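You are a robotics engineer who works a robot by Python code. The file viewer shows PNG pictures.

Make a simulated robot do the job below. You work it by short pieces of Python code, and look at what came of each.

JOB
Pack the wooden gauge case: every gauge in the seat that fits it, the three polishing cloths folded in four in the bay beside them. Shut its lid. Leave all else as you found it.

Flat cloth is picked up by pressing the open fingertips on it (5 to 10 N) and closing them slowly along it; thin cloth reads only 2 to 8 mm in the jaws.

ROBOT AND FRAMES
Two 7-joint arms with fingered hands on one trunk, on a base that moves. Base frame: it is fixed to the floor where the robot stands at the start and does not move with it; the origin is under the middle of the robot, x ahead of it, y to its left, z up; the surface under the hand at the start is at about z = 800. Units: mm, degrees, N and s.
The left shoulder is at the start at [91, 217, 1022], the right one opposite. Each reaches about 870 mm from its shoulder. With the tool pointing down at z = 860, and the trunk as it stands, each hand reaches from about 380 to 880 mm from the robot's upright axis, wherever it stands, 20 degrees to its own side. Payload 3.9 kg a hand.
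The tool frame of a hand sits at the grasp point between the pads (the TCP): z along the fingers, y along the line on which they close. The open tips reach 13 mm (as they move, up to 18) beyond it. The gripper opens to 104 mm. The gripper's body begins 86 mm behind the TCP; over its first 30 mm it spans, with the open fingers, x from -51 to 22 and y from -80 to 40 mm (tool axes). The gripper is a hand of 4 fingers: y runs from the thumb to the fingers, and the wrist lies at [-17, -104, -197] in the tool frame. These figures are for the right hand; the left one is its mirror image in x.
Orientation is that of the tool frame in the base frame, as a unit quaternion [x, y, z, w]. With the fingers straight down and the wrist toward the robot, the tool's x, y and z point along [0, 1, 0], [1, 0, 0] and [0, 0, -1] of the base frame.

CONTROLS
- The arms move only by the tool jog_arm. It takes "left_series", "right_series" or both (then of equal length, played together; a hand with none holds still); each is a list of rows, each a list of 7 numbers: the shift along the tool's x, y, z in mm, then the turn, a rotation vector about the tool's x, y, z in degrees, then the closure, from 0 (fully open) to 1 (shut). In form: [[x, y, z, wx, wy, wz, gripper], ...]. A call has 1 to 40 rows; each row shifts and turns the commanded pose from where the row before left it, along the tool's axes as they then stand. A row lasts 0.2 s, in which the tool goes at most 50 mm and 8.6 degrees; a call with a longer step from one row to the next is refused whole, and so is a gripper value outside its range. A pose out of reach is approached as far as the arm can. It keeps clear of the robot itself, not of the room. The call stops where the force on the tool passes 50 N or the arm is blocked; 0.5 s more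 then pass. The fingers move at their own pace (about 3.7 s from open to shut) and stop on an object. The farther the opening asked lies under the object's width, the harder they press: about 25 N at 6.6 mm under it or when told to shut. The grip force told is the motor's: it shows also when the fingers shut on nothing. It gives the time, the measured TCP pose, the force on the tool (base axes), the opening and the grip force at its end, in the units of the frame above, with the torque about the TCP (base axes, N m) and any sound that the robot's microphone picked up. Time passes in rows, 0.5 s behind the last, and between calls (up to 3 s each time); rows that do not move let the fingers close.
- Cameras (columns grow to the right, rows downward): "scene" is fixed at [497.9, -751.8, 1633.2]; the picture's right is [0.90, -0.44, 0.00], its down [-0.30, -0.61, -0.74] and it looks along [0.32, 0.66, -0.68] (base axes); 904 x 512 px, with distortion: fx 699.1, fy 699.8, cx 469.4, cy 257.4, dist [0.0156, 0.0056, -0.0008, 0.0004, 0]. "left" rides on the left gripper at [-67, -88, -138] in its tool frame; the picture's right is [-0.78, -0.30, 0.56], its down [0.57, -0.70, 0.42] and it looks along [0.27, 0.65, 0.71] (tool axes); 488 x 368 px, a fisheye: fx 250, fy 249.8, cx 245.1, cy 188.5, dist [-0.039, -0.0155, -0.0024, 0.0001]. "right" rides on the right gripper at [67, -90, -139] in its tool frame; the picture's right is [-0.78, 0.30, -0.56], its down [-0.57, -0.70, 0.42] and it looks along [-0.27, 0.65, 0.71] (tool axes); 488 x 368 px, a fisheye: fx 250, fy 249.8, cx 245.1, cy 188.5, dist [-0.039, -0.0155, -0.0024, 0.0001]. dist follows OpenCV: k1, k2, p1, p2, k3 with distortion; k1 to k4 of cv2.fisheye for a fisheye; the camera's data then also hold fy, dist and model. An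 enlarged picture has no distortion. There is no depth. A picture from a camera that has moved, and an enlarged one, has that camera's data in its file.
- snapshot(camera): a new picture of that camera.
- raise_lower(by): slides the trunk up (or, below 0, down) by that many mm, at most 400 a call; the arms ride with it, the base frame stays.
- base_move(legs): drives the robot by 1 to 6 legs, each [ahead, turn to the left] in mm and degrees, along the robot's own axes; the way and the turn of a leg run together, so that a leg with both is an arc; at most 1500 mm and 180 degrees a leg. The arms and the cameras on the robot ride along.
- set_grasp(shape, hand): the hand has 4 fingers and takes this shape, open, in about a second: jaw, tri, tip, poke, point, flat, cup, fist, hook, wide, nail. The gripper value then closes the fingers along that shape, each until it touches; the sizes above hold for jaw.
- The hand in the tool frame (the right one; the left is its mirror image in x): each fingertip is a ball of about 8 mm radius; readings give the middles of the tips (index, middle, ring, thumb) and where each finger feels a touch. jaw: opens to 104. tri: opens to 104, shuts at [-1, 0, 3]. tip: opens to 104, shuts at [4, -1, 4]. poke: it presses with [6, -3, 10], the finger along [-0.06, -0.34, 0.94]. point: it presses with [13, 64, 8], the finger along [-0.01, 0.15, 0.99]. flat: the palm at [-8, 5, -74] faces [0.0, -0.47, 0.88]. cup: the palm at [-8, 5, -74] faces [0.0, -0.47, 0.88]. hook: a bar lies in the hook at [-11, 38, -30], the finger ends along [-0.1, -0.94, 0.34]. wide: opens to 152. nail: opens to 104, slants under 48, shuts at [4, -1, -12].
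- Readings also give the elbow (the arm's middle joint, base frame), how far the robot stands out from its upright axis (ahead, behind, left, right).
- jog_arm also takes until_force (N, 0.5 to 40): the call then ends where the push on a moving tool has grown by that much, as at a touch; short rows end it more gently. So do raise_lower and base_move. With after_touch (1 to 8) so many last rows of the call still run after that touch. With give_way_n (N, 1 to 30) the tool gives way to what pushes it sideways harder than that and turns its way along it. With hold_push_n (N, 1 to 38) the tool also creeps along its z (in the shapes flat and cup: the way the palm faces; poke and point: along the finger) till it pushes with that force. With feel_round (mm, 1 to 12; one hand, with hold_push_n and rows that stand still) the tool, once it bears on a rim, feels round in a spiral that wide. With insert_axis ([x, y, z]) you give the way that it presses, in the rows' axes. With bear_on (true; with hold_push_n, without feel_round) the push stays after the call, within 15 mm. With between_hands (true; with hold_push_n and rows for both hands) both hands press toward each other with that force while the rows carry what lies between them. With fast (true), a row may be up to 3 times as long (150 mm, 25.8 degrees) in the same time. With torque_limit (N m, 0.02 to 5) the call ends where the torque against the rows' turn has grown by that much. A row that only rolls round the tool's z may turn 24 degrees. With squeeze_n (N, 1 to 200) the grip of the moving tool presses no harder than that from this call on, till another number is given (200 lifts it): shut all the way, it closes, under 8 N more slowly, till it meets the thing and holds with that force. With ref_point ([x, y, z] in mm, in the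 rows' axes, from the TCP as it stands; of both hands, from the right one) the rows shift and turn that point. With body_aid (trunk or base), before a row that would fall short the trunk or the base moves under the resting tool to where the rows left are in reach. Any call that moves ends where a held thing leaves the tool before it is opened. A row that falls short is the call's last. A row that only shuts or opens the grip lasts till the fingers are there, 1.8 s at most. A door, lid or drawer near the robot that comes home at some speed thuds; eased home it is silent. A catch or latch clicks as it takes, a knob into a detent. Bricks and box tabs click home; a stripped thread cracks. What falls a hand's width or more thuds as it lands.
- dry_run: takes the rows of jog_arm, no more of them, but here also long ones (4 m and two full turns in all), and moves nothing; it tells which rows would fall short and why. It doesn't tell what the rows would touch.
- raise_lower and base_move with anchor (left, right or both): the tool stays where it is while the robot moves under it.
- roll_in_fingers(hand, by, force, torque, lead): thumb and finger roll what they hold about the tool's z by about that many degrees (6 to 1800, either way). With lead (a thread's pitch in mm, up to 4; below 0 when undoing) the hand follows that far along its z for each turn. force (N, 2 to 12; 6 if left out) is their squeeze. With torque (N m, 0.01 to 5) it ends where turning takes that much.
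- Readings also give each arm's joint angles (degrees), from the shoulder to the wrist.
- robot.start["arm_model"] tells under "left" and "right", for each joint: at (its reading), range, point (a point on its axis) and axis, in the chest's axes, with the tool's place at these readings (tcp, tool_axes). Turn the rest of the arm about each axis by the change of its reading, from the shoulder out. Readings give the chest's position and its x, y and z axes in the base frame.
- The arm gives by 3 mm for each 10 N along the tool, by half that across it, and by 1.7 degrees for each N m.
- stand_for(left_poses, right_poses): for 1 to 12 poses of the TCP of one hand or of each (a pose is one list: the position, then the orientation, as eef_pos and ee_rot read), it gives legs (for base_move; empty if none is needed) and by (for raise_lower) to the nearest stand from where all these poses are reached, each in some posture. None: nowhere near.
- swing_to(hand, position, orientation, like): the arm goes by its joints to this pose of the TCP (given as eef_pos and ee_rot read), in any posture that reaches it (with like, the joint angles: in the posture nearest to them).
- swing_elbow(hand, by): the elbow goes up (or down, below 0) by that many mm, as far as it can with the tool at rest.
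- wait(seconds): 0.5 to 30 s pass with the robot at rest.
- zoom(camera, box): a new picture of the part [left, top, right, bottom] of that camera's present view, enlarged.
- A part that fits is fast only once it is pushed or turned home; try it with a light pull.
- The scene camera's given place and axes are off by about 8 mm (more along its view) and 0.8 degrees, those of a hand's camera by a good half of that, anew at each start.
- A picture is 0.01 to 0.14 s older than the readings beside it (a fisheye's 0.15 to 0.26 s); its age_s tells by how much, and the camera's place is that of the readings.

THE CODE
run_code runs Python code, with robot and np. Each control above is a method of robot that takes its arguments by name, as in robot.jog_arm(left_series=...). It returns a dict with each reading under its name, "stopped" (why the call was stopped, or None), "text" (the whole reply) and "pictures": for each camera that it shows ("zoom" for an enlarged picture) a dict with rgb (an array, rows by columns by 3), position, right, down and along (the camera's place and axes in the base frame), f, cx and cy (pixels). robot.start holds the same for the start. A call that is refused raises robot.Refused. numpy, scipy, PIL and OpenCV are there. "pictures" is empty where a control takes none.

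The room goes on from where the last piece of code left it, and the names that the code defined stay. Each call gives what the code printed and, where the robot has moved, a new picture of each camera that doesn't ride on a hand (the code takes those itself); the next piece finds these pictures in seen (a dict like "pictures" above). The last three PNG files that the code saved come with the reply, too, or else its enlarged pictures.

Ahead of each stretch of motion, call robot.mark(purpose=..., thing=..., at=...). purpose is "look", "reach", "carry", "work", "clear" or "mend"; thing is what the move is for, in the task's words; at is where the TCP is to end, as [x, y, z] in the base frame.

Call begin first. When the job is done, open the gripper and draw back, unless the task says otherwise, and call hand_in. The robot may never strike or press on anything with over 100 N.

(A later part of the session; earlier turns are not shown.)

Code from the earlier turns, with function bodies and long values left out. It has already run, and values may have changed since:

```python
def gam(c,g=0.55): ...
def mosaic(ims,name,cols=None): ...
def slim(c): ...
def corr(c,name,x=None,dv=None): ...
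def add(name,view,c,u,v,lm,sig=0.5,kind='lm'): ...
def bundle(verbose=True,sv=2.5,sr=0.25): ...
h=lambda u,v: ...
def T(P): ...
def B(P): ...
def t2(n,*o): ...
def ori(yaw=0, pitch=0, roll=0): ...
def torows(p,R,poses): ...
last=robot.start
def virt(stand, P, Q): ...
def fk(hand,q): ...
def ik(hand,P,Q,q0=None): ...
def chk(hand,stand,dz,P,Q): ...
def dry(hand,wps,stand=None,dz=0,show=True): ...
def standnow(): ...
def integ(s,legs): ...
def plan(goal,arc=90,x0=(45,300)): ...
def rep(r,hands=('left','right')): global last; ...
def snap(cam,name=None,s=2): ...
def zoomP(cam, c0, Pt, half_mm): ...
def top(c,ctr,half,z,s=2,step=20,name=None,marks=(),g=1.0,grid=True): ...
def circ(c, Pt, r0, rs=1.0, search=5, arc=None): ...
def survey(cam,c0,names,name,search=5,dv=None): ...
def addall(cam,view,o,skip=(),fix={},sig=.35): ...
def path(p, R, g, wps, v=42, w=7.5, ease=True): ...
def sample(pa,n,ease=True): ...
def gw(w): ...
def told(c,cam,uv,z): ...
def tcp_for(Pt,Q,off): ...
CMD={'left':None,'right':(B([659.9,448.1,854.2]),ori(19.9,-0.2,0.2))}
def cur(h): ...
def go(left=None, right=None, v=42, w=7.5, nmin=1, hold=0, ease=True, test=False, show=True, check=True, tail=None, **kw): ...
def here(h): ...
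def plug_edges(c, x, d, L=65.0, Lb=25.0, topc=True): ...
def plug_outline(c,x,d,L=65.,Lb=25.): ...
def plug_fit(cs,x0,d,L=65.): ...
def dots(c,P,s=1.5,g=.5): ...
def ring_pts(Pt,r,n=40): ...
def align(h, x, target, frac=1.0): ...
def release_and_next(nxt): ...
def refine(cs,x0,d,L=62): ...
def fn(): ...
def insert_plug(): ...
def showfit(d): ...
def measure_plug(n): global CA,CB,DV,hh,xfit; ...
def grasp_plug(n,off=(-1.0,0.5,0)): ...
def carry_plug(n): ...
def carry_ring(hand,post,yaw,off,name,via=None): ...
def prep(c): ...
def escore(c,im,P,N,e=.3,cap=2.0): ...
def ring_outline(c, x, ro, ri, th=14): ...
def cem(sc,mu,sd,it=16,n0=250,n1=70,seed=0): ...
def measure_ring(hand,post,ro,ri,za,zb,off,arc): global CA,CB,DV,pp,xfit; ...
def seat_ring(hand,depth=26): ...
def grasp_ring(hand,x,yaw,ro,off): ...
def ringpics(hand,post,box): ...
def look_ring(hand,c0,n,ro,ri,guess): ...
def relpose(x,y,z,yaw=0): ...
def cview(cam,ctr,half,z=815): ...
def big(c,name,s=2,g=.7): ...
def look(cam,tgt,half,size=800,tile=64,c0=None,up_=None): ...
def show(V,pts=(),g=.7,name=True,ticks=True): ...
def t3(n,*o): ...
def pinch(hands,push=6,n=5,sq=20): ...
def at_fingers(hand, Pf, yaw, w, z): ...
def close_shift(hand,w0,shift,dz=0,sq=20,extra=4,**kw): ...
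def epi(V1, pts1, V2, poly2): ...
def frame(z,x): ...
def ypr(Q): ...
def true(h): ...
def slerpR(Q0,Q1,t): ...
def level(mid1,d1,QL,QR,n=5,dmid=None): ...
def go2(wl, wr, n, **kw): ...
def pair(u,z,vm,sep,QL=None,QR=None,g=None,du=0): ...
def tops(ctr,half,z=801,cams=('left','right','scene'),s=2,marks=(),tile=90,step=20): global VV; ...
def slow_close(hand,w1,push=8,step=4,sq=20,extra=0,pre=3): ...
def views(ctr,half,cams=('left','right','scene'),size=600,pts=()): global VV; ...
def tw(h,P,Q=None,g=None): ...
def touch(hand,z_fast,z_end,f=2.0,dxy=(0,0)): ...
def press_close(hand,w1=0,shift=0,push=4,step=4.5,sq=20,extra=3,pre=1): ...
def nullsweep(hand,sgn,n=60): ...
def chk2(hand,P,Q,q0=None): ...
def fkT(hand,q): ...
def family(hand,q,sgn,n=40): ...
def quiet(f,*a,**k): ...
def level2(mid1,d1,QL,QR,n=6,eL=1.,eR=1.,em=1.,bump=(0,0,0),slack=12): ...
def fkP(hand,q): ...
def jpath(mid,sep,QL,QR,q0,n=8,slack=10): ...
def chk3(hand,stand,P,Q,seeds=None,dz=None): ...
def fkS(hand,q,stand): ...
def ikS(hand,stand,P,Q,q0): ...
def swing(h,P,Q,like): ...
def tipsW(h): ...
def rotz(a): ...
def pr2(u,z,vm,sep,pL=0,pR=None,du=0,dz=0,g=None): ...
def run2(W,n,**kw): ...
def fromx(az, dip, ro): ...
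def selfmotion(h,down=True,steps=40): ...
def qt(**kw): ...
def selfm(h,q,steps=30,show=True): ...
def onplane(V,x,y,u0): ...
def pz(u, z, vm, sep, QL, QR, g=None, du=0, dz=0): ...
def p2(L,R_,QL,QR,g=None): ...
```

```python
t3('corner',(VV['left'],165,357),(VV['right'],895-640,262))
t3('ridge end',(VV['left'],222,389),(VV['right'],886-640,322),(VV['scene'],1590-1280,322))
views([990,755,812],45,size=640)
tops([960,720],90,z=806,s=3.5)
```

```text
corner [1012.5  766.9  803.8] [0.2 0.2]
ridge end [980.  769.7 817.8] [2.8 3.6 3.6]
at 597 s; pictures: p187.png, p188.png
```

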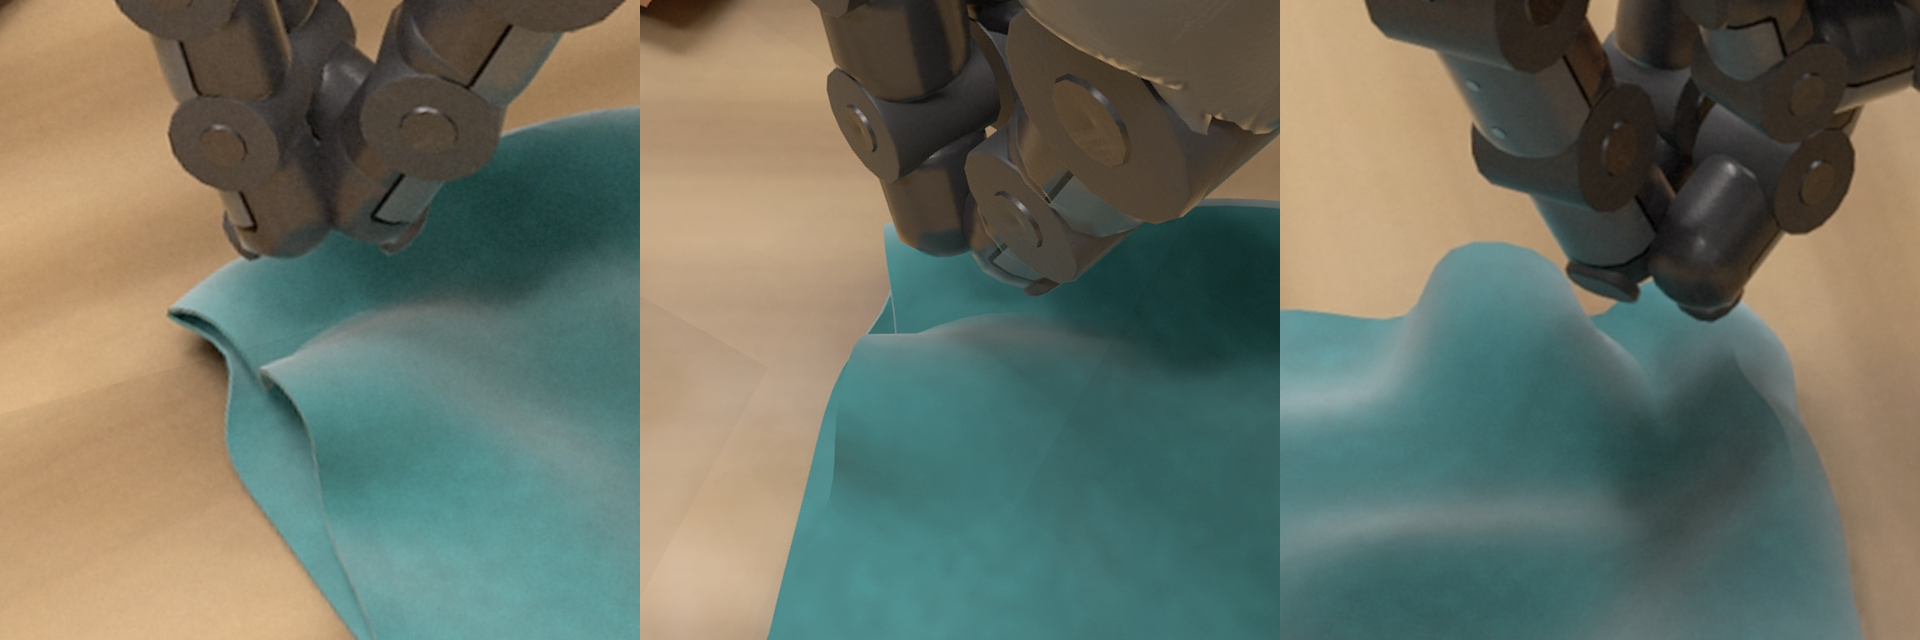

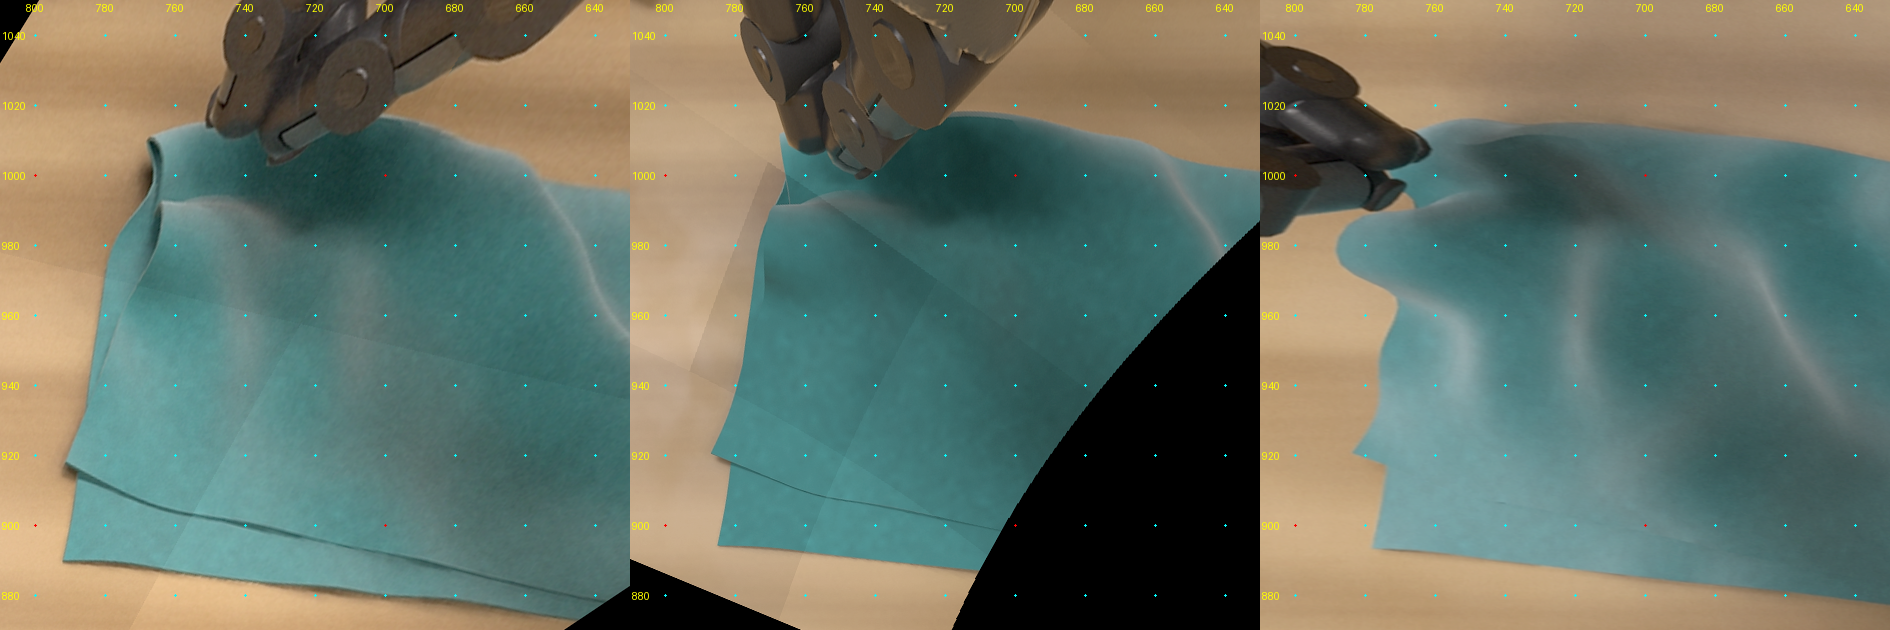

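```python
robot.mark(purpose='mend',thing='teal polishing cloth',at=B([989,738,811]).tolist())
Qp=ori(50,4,0)
print(qt(right=[tw('right',(1001,752,836),Qp,gw(39)),tw('right',(1001,752,803),Qp)]))
go(right=[tw('right',(1001,752,836),Qp,gw(39))],nmin=6,hold=2)
print(tipsW('right'))
touch('right',821,803,2)
S0=snap('scene')
print(tipsW('right'),last['right_fingertips'])
views([1000,750,812],55,size=640)
```

```text
(False, "3 rows: ['right hand would fall short: row 3 (row 3: the arm is stretched; short by 22.0 mm and 1.0 degrees; the last pose is in reach with the trunk moved by -50.0 mm; w")
t=599.3 stopped: None
  right T [999.  752.3 833.6] ypr [50.   3.8  0.3] F [-0.4  0.6  0.5] w 37.7 gf 0.0 {'right_mean force': [-0.32, 0.81, 0.45]}
[array([1012.5,  778.6,  833.7]), array([1027. ,  766.1,  833.2]), array([1016.8,  724.4,  888.8]), array([982.7, 731.1, 831.1])]
t=600.2 stopped: None
  right T [998.  750.9 821.1] ypr [50.   4.1 -0.1] F [-0.3  0.6  0.6] w 37.7 gf 0.0 {}
t=600.6 stopped: None
  right T [998.  751.  821.1] ypr [50.   4.1 -0.1] F [-0.3  0.6  0.5] w 37.7 gf 0.1 {}
  > ['right hand out of reach, approached as far as the arm can: row 1 (row 1: the arm is stretched; short by 4.0 mm and 0.0 degrees)']
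[array([1011.6,  777.4,  821.2]), array([1026.1,  764.9,  820.9]), array([1015.4,  723.2,  876.5]), array([981.8, 729.9, 818.5])] [[8.1, 27.4, 3.8], [-11.0, 27.1, 4.2], [-29.8, -7.6, -54.0], [0.4, -28.2, 2.6]]
at 601 s; pictures: scene, p189.png
```

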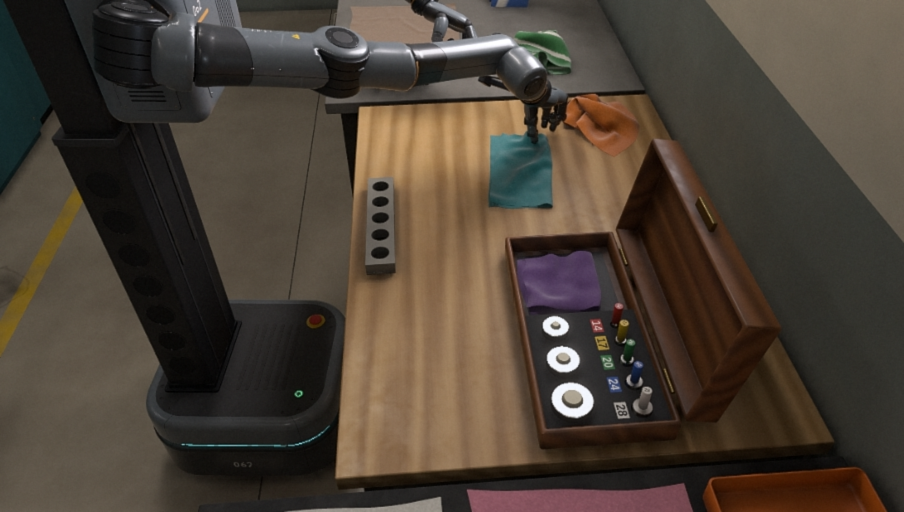

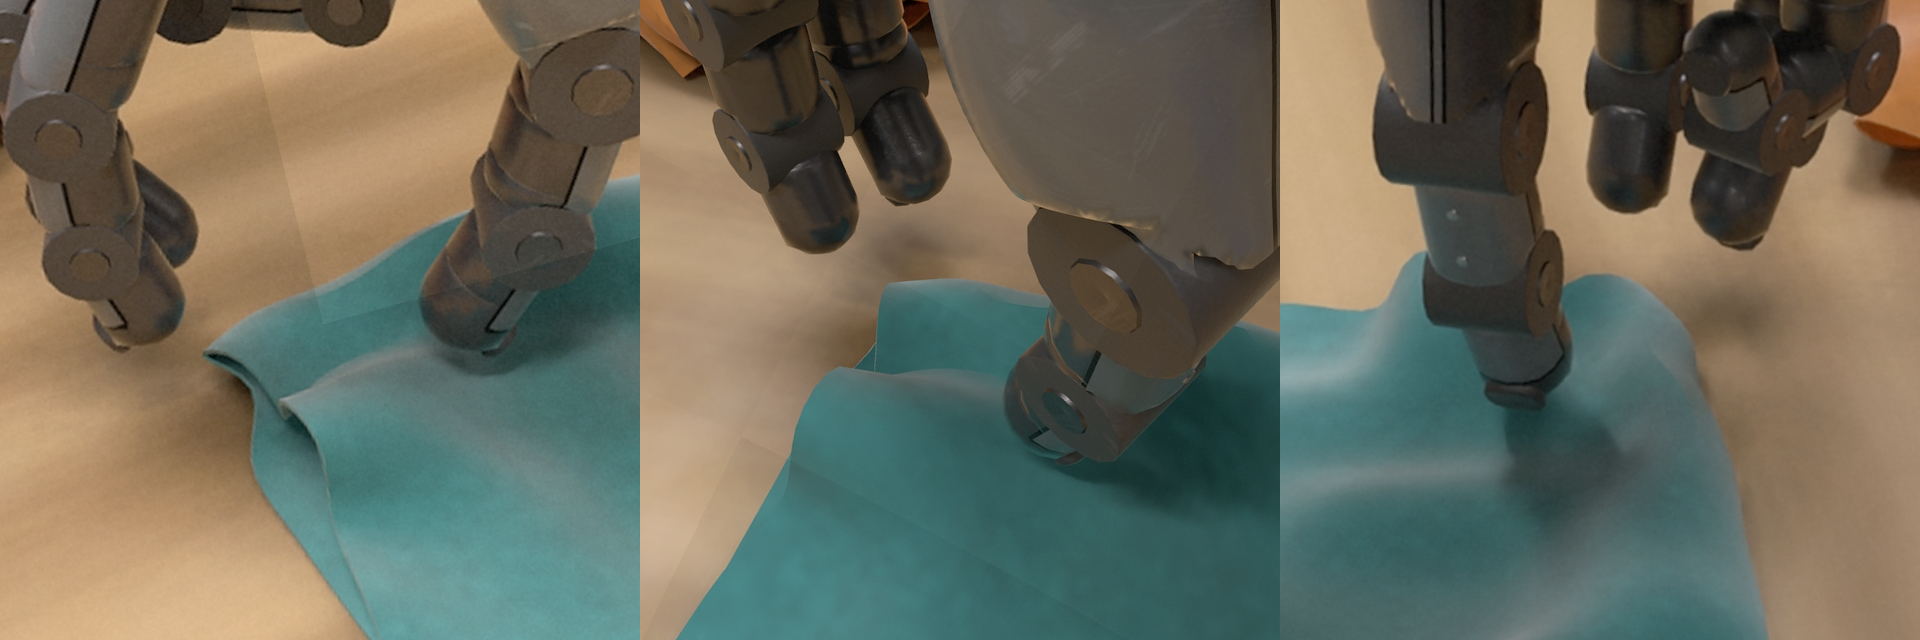

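```python
robot.mark(purpose='reach',thing='teal polishing cloth',at=B([1001,750,811]).tolist())
r=robot.base_move(legs=[[50,0]],anchor='right');CMD['left']=CMD['right']=None;rep(r);print(standnow())
Qp=ori(55,4,0)
ok=qt(right=[tw('right',(1002,750,822),Qp),tw('right',(1002,750,800),Qp)]);print(ok)
if ok[0]:
    go(right=[tw('right',(1002,750,821),Qp)],v=10)
    p0=here('right')
    go(right=[(np.r_[p0[:2],803],None,None)],v=3,ease=False,until_force=2,check=False)
    S0=snap('scene')
    print(tipsW('right'),last['right_fingertips'])
    views([1000,750,812],55,size=640)
```

```text
t=602.4 stopped: None
  left T [881.8 895.  918. ] ypr [  0.1   0.2 -40. ] F [-0.1  0.4 -0.4] w 33.3 gf 0.0 {}
  right T [996.5 751.6 821.2] ypr [50.   4.3 -0.1] F [-0.3  0.5  0.5] w 37.7 gf 0.1 {}
[327.9 674.   -5.5]
(True, "2 rows: ['every row is in reach']")
t=603.1 stopped: None
  right T [1000.7  750.1  818.1] ypr [55.2  4.2 -0.1] F [-0.3  0.4  0.5] w 37.7 gf 0.1 {}
t=604.5 stopped: stopped in row 5 (right hand): the force on the tool changed by as much as was asked; the commanded pose now lies on the row's line, as far along as the tool got
  right T [1000.8  750.4  811.2] ypr [55.1  4.1 -0. ] F [-0.2  0.5  1. ] w 38.5 gf 0.0 {}
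   stopped in row 5 (right hand) the force on the tool changed by as much as was asked; the commanded pose now lies on the row's line, as far along as the tool got
  > ["stopped in row 5 (right hand): the force on the tool changed by as much as was asked; the commanded pose now lies on the row's line, as far along as the tool got"]
[array([1011.9,  777.7,  811.3]), array([1027.4,  766.5,  810.9]), array([1020.7,  724. ,  866.6]), array([986.5, 727.7, 808.6])] [[8.1, 27.4, 3.8], [-11.0, 27.1, 4.2], [-29.8, -7.6, -54.0], [0.4, -28.2, 2.6]]
at 605 s; pictures: scene, p190.png
```

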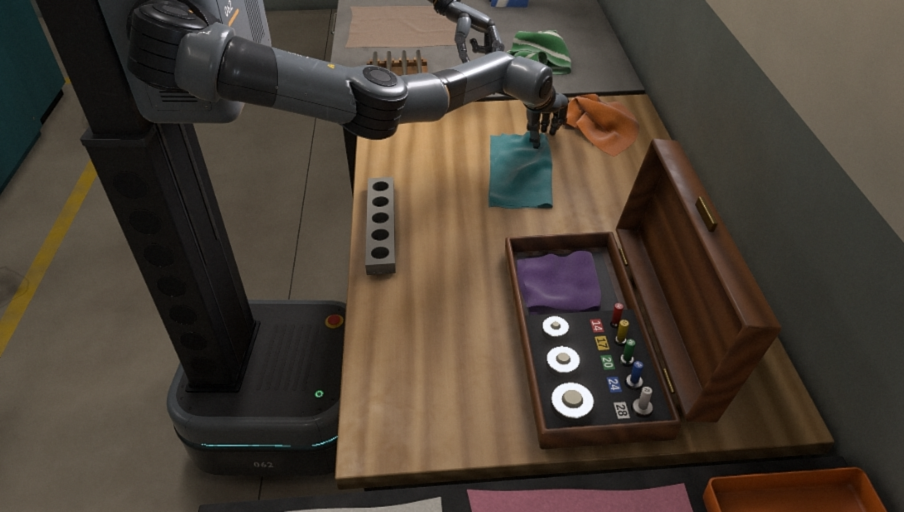

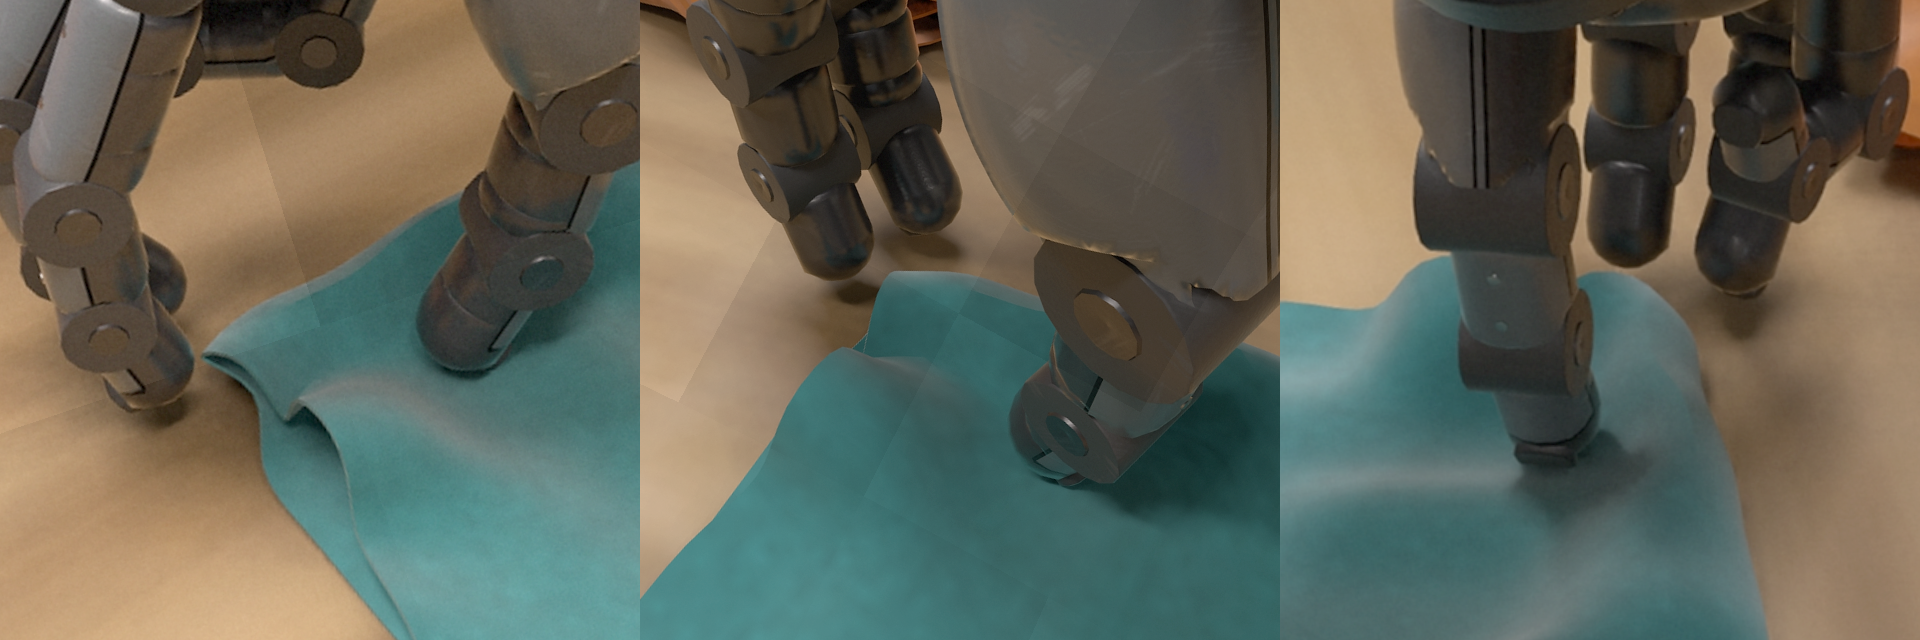

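```python
r=press_close('right',w1=14,shift=-11,push=5,extra=1)
S0=snap('scene')
print(tipsW('right'))
views([995,745,812],50,size=640)
```

```text
t=606.6 stopped: None
  right T [994.4 742.2 806.4] ypr [55.1  4.4  0. ] F [0.2 1.4 4.4] w 11.1 gf 3.8 {}
[[8.2, 10.2, 3.0], [-10.7, 9.6, 1.9], [-29.5, -6.1, -63.0], [2.4, -5.1, 0.1]]
[array([995.6, 755.4, 806.2]), array([1010.7,  744.1,  807.2]), array([1014.3,  716.4,  870.7]), array([991.5, 739.4, 807.9])]
at 607 s; pictures: scene, p191.png
```

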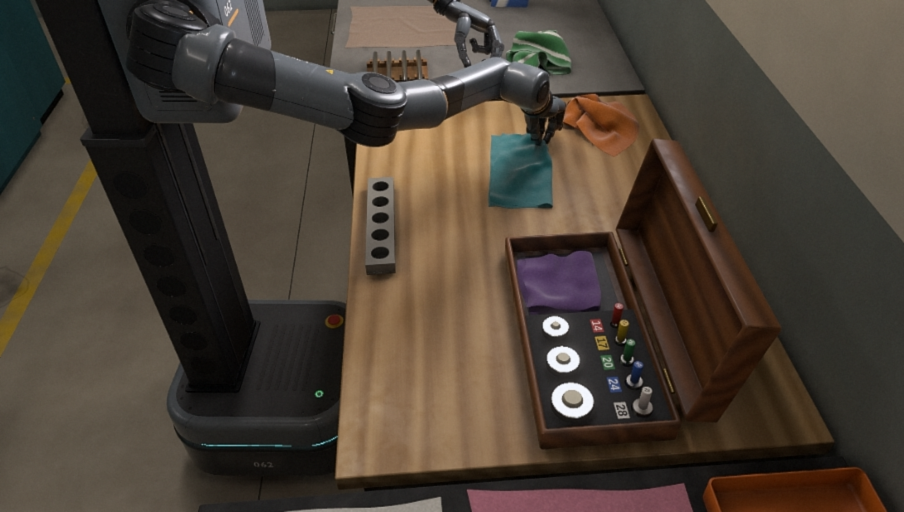

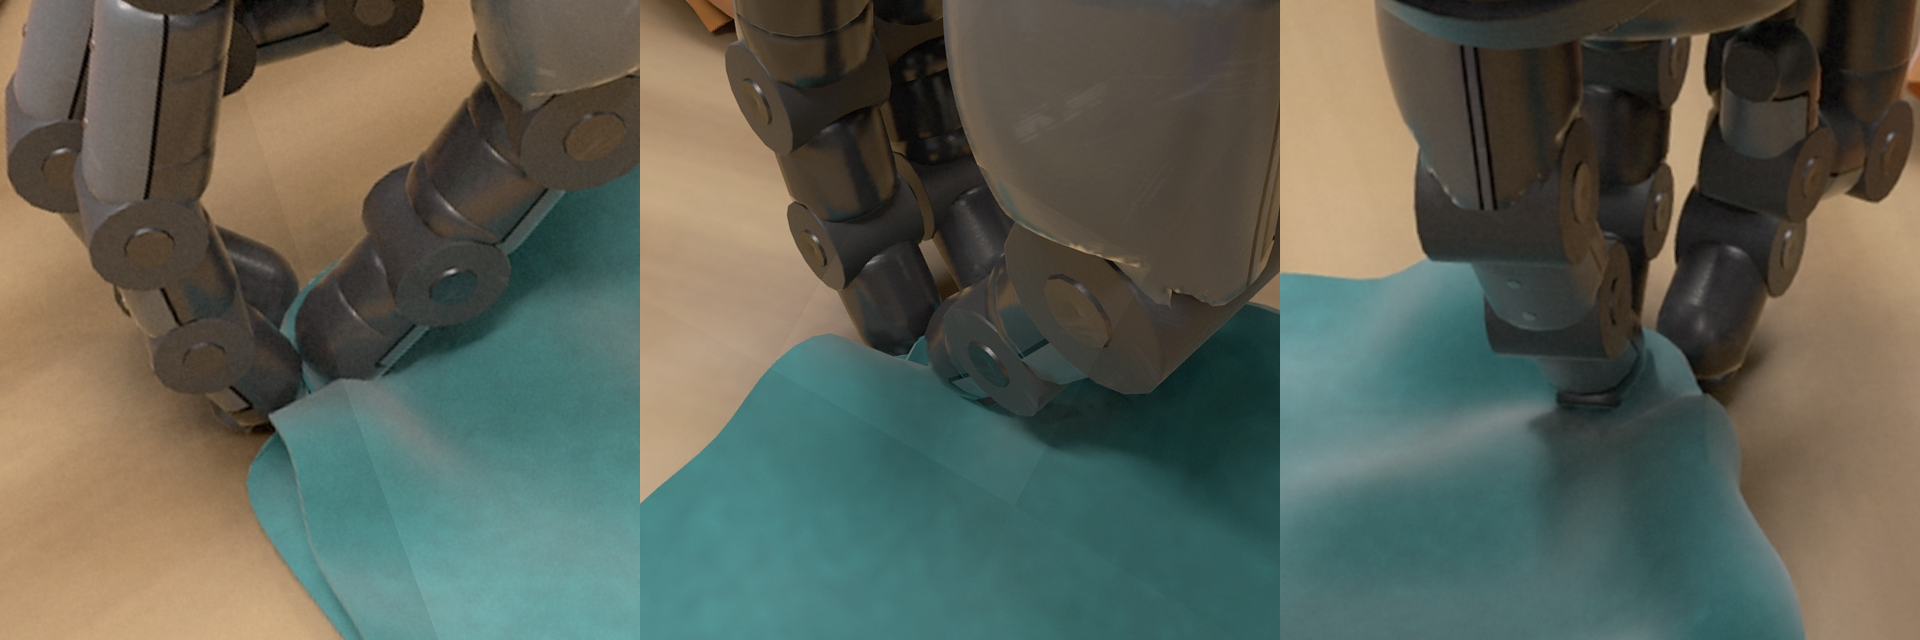

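```python
r=press_close('right',w1=0,shift=-4,push=3.5,pre=0)
robot.mark(purpose='work',thing='teal polishing cloth',at=B([915,745,915]).tolist())
go(right=[tw('right',(992,739,824),ori(54,4,0)),tw('right',(985,740,846),ori(48,4,0))],v=12)
S0=snap('scene')
print(last['right_fingertips'])
views([975,750,830],70,size=640)
```

```text
t=608.5 stopped: None
  right T [992.3 739.4 808. ] ypr [55.1  4.3 -0. ] F [0.4 1.1 3.5] w 3.3 gf 20.5 {'right_mean force': [0.77, 1.23, 4.14]}
[[8.2, 10.2, 3.6], [-11.0, 9.3, 3.5], [-29.7, -4.7, -63.9], [1.2, -5.8, 0.9]]
t=609.8 stopped: None
  right T [983.3 739.3 842.9] ypr [47.8  3.7  0.1] F [-0.5  0.5  0.4] w 3.3 gf 19.5 {}
[[8.2, 10.2, 3.6], [-11.2, 8.3, 3.0], [-29.7, -4.7, -63.9], [1.2, -5.8, 0.9]]
at 610 s; pictures: scene, p192.png
```

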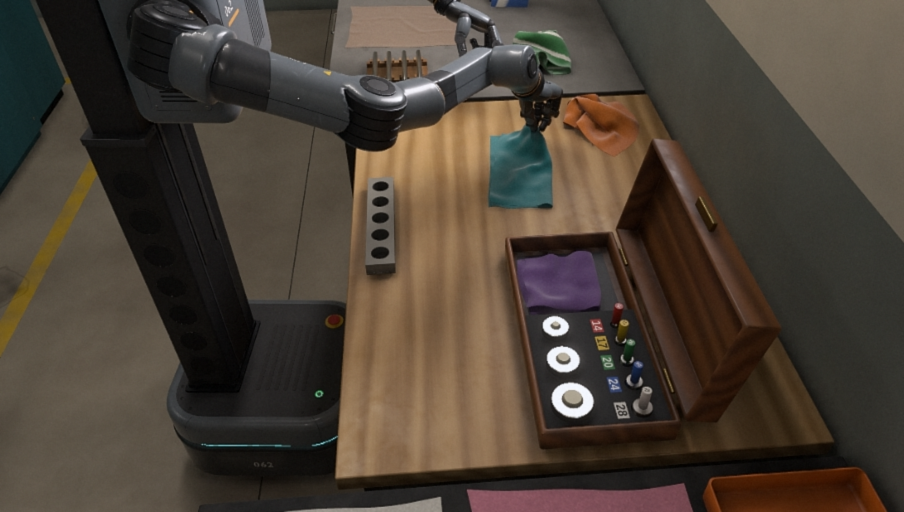

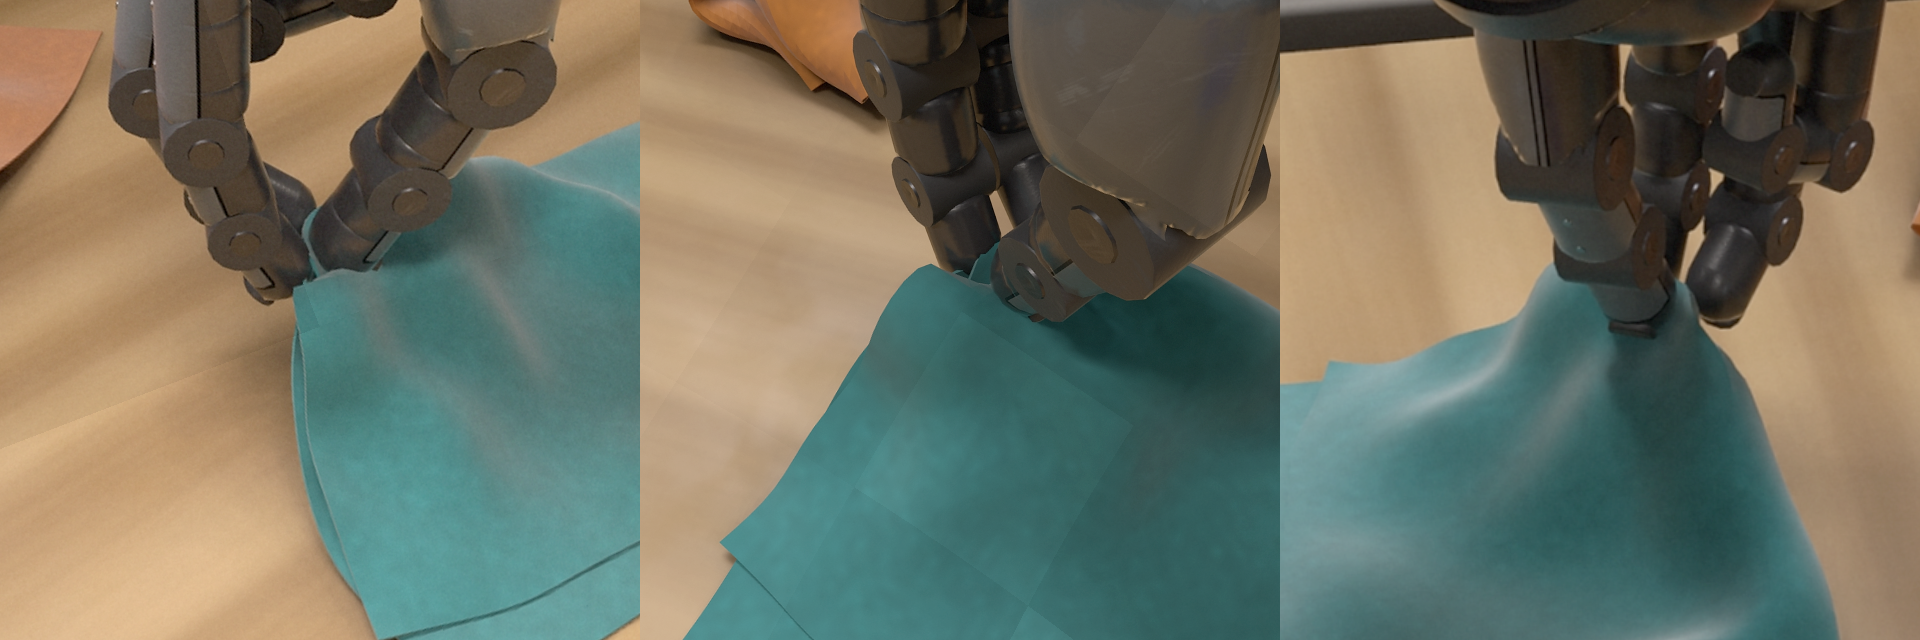

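```python
go(right=[tw('right',(962,742,885),ori(35,3,0)),tw('right',(915,746,914),ori(18,2,0))],v=18)
S0=snap('scene')
print(last['right_fingertips'])
views([905,760,860],80,size=640)
```

```text
t=611.4 stopped: None
  right T [913.5 745.6 911.1] ypr [17.8  2.  -0. ] F [-0.1  0.8  0.2] w 3.3 gf 20.1 {}
[[8.1, 9.5, 4.6], [-11.2, 8.3, 3.0], [-29.7, -4.7, -63.9], [1.2, -5.8, 0.9]]
at 611 s; pictures: scene, p193.png
```

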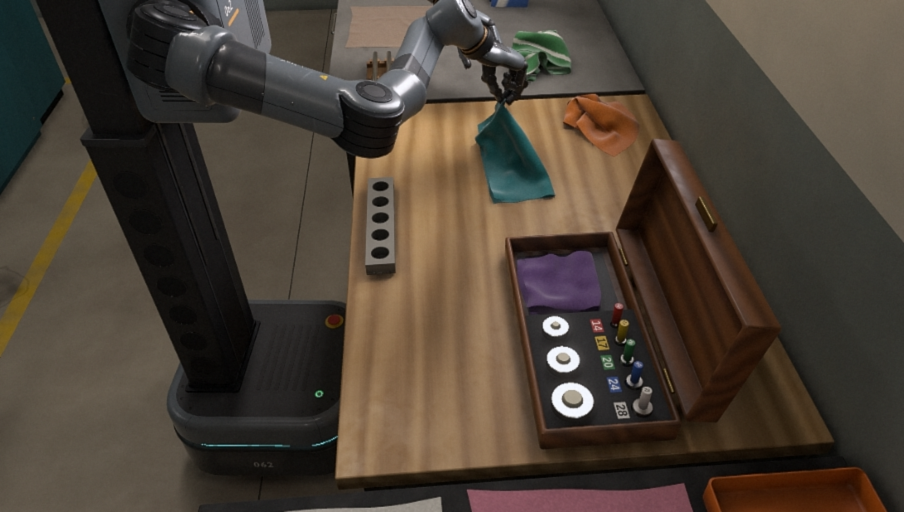

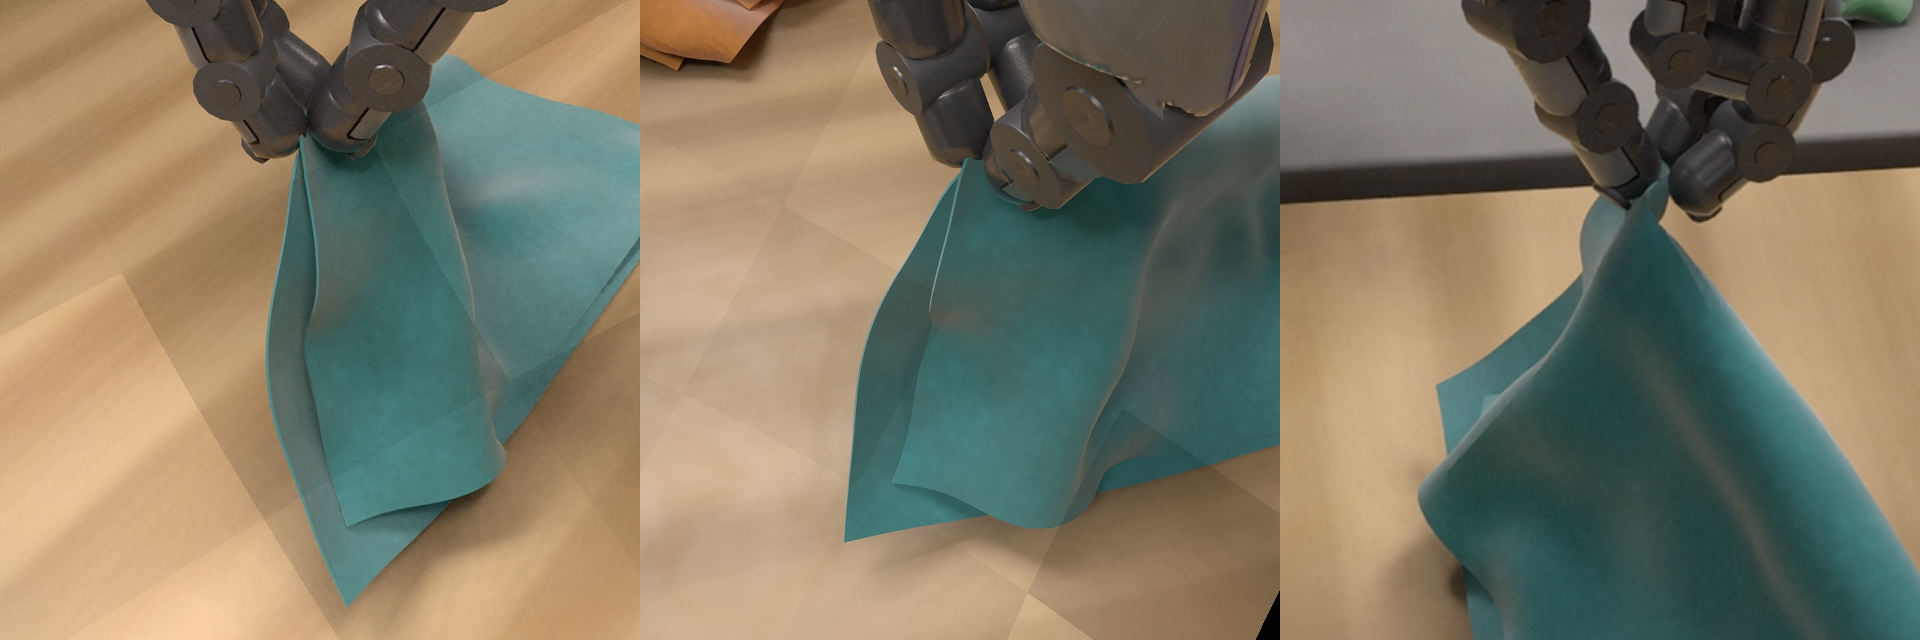

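```python
cb=t3('bottom corner',(VV['left'],348,606),(VV['right'],205,542),(VV['scene'],157,385))
ct=t3('top corner',(VV['left'],347,526),(VV['right'],253,483),(VV['scene'],205,397))
ct2=t3('top corner LR',(VV['left'],347,526),(VV['right'],253,483))
t3('top hem bulge',(VV['left'],500,470),(VV['right'],420,526),(VV['scene'],139,495))
polyLb=[(299,150),(285,230),(270,310),(267,370),(278,430),(305,510),(348,606)]
polyRb=[(322,162),(285,225),(245,290),(225,330),(213,420),(205,542)]
polyLt=[(302,140),(313,220),(317,290),(305,345),(315,420),(330,480),(347,526)]
polyRt=[(327,160),(308,230),(292,305),(286,350),(270,420),(253,483)]
epi(VV['left'],polyLb,VV['right'],polyRb)
epi(VV['left'],polyLt,VV['right'],polyRt)
print(true('right'),np.linalg.norm(cb-true('right')),np.linalg.norm(ct-true('right')))
```

```text
bottom corner [867.6 801.3 818. ] [0.5 0.4 0.4]
top corner [878.7 785.3 823.4] [0.4 0.4 0.2]
top corner LR [879.1 785.  822.3] [0.2 0.2]
top hem bulge [857.3 744.8 820.8] [1.  1.  0.6]
(299, 150) [910.  760.9 910.5] [0. 0.] [309.3 183.6]
(285, 230) [907.8 769.5 894.3] [0. 0.] [273.  244.5]
(270, 310) [906.  778.4 877.2] [0. 0.] [240.7 298.6]
(267, 370) [902.9 784.4 864. ] [0. 0.] [223.6 340.8]
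(278, 430) [897.  788.5 850.4] [0. 0.] [217.2 388.4]
(305, 510) [884.9 794.4 834.4] [0.1 0.1] [210.5 458. ]
(348, 606) [867.8 801.  816.7] [0.2 0.2] [205.  541.8]
(302, 140) [911.4 757.7 910.7] [0. 0.] [323.1 174.5]
(313, 220) [904.3 763.7 895. ] [0. 0.] [303.5 251. ]
(317, 290) [900.3 767.7 878.4] [0. 0.] [291.6 307.8]
(305, 345) [903.4 768.5 858.9] [0. 0.] [288.1 334.5]
(315, 420) [896.7 773.7 840.3] [0. 0.] [276.6 391.3]
(330, 480) [887.8 779.7 828.7] [0. 0.] [264.1 441.8]
(347, 526) [879.2 784.9 822.1] [0.3 0.3] [253.2 482.3]
[915.5 745.6 913.1] 120.16428508836955 104.74608288213916
at 611 s; pictures: none, as the robot has not moved
```

```python
QLs=ori(-12,-12,-52);zt=T(QLs[:,2]);print(zt,T(QLs[:,1]),T(QLs[:,0]))
PL=np.array([892,762,833.])
W=[tw('left',PL-zt*70,QLs,gw(40)),tw('left',PL-zt*35,QLs),tw('left',PL,QLs)]
print(qt(left=W))
robot.mark(purpose='reach',thing='teal polishing cloth',at=B(PL).tolist())
go(left=W,v=18)
S0=snap('scene')
print(tipsW('left'))
views([893,765,840],55,size=640)
```

```text
[-0.3 -0.7 -0.6] [ 1.  -0.2 -0.2] [-0.   0.6 -0.8]
(True, "5 rows: ['every row is in reach']")
t=613.7 stopped: None
  left T [894.8 761.6 835.9] ypr [-11.9 -12.3 -52.3] F [ 0.3  0.2 -0.7] w 39.2 gf 0.2 {}
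[array([916.9, 747.9, 831.2]), array([916.9, 760.9, 816.6]), array([900.1, 822.9, 843.4]), array([864.4, 765.7, 837. ])]
at 614 s; pictures: scene, p194.png
```

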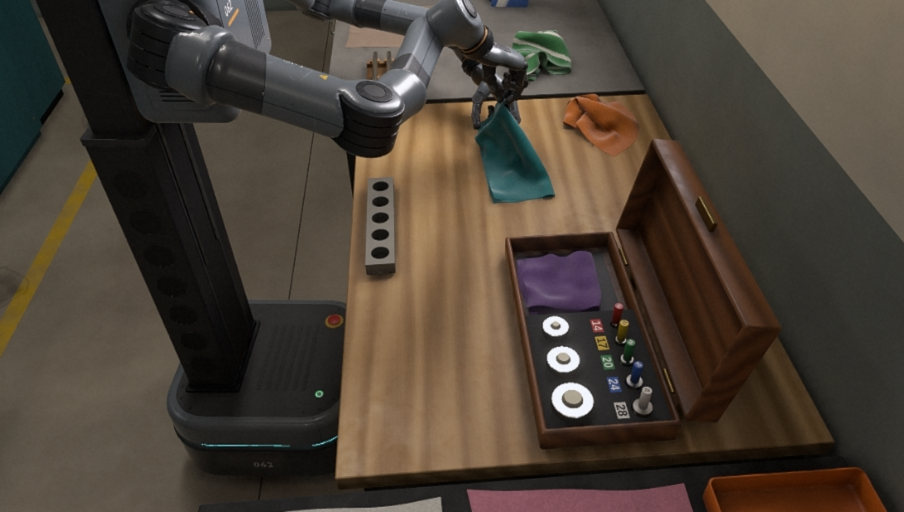

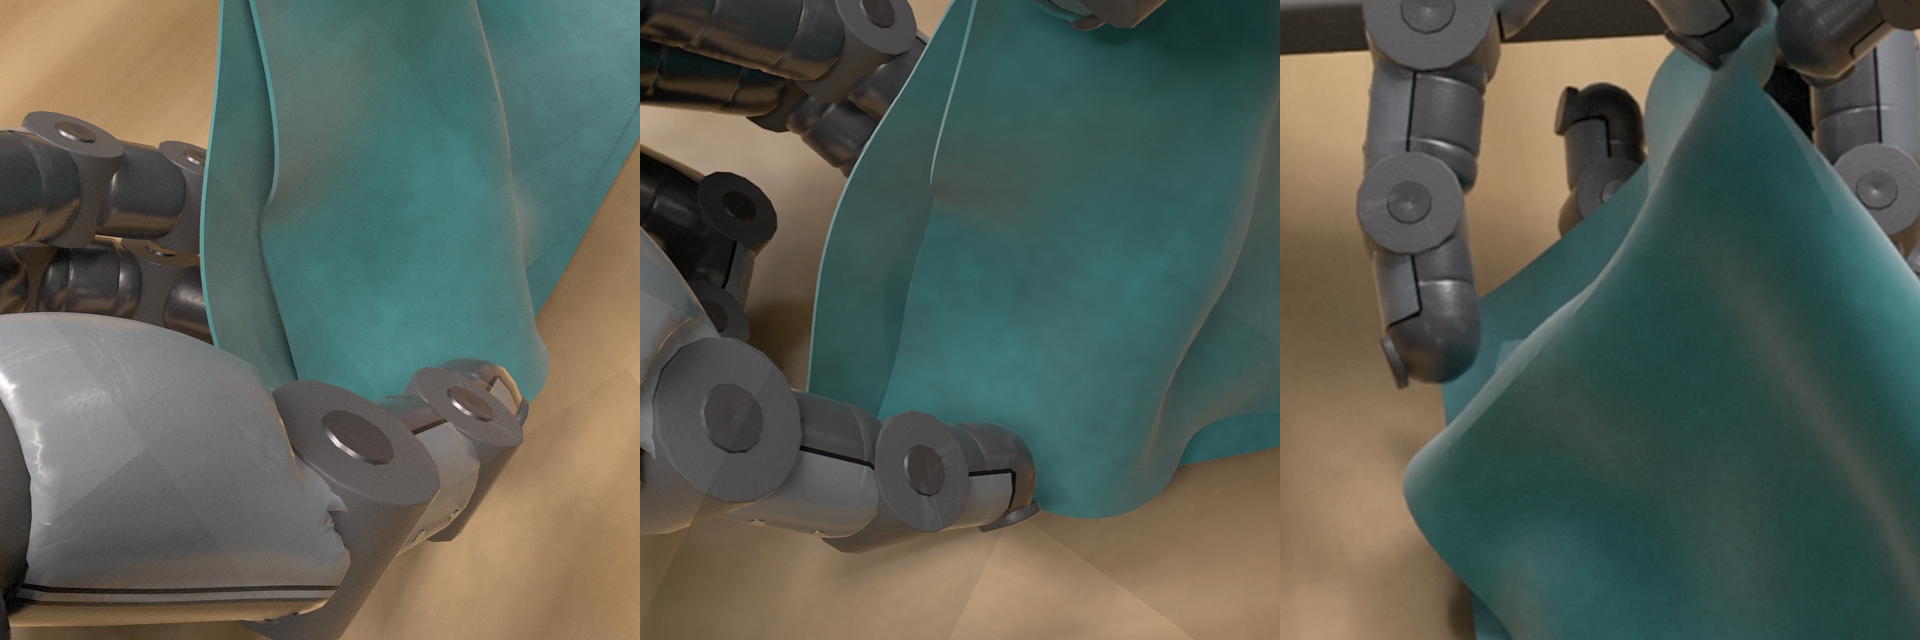

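```python
close_shift('left',40,0,dz=0)
S0=snap('scene')
print(last['left_fingertips'],true('left'),true('right'),np.linalg.norm(true('left')-true('right')))
views([893,765,850],65,size=640)
print(last['left_joint angles'],last['right_joint angles'])
```

```text
t=616.7 stopped: None
  left T [895.1 761.7 836.1] ypr [-12.  -12.2 -52.2] F [ 0.5  0.5 -0.5] w 7.0 gf 20.7 {'left_mean force': [0.52, 0.17, -0.73]}
[[-7.4, 12.6, 4.1], [10.7, 10.5, 2.5], [30.5, -5.6, -63.9], [-1.7, -2.9, 0.1]] [892.1 762.2 833.1] [915.7 745.7 913. ] 84.93622615102478
[14.2, 50.9, -25.5, 105.4, 81.1, -47.2, 38.3] [69.2, 25.5, -75.0, 97.0, 36.6, -68.9, 68.2]
at 617 s; pictures: scene, p195.png
```

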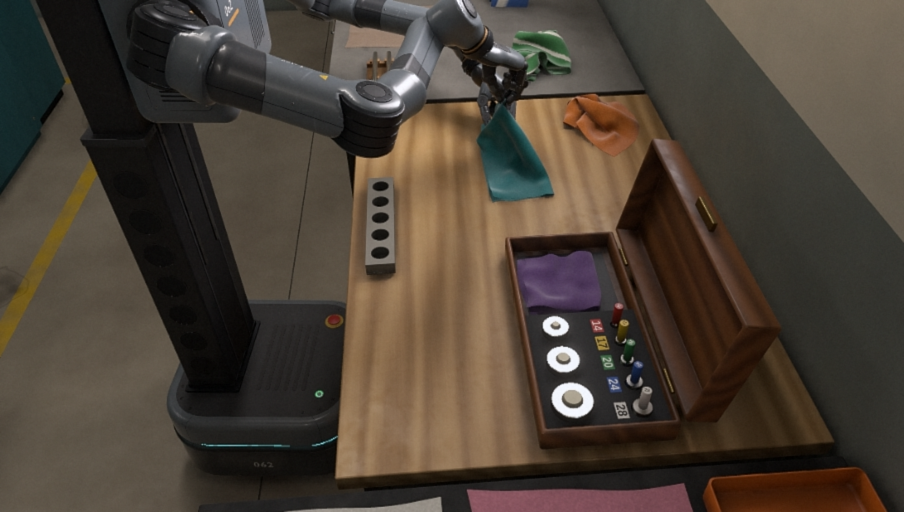

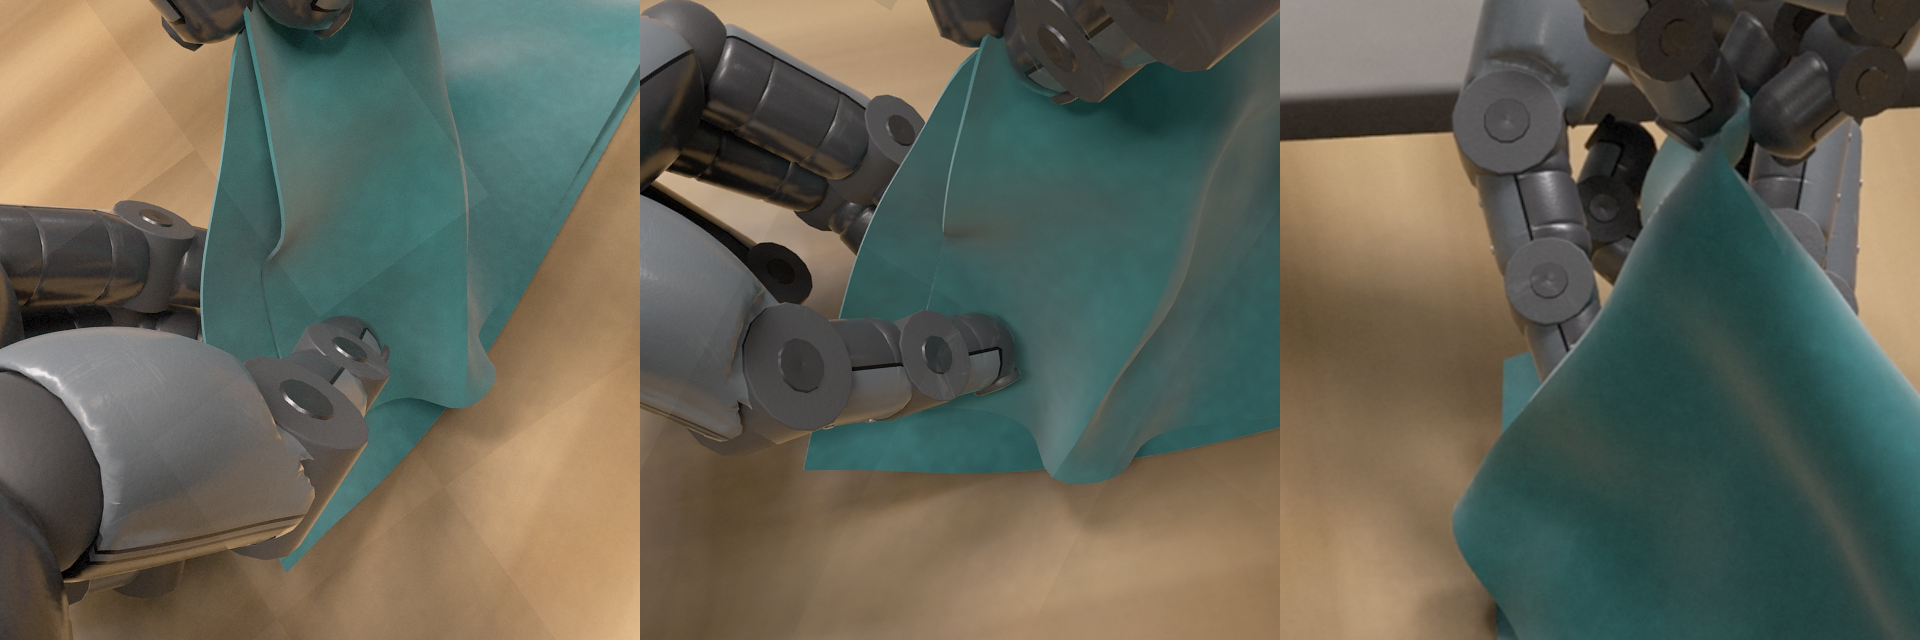

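```python
st=standnow();print(st, integ(st,[[72,-21]]))
wl,wr=level2([905,545,1090],rotz(21)@np.array([0,-81,0]),ori(-1,0,-8),ori(43,0,18),slack=3,eL=1.2,em=1.0,bump=(0,45,0))
for a,b in zip(wl,wr): print(a[0].round(),b[0].round())
print(go2(wl,wr,18,test=True))
```

```text
[327.8 673.9  -5.5] [396.6 654.2 -26.5]
[894. 756. 876.] [916. 727. 943.]
[892. 744. 918.] [917. 702. 974.]
[892. 722. 961.] [ 918.  666. 1003.]
[ 892.  686. 1006.] [ 919.  620. 1031.]
[ 892.  638. 1050.] [ 918.  566. 1059.]
[ 893.  582. 1093.] [ 918.  507. 1088.]
['every row is in reach']
True
at 617 s; pictures: scene
```

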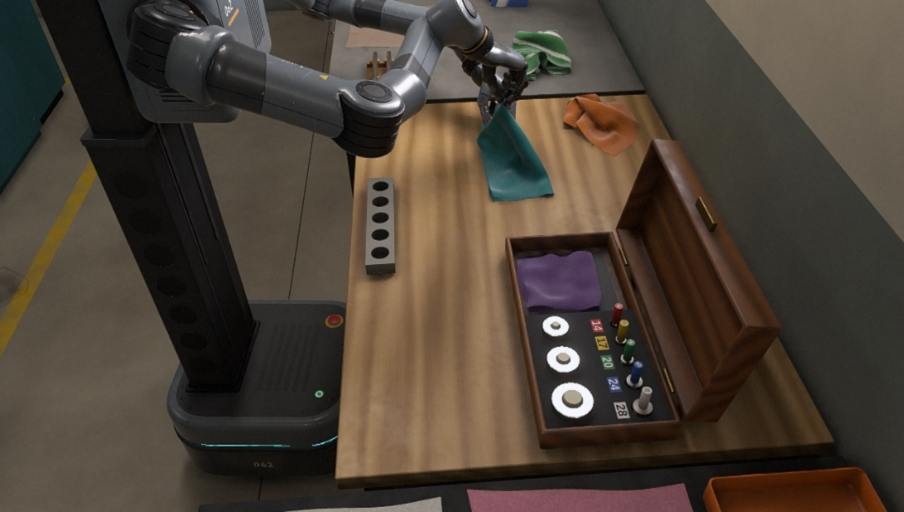

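```python
robot.mark(purpose='carry',thing='teal polishing cloth',at=B([905,545,1090]).tolist())
go2(wl,wr,18)
S0=snap('scene')
views([905,545,975],150,size=640)
print(last['left_joint angles'],last['right_joint angles'])
```

```text
t=621.1 stopped: None
  left T [ 891.6  581.1 1092.2] ypr [-1.4  0.4 -8. ] F [ 0.7 -0.1 -0.7] w 6.7 gf 20.5 {}
  right T [ 918.7  507.9 1087.8] ypr [42.8 -0.6 18.1] F [0.2 1.4 0.6] w 3.3 gf 20.1 {}
[70.9, 34.9, -50.4, 112.2, 46.8, -99.9, 83.2] [66.1, 59.7, -41.4, 96.3, 102.7, -73.2, 5.8]
at 622 s; pictures: scene, p196.png
```

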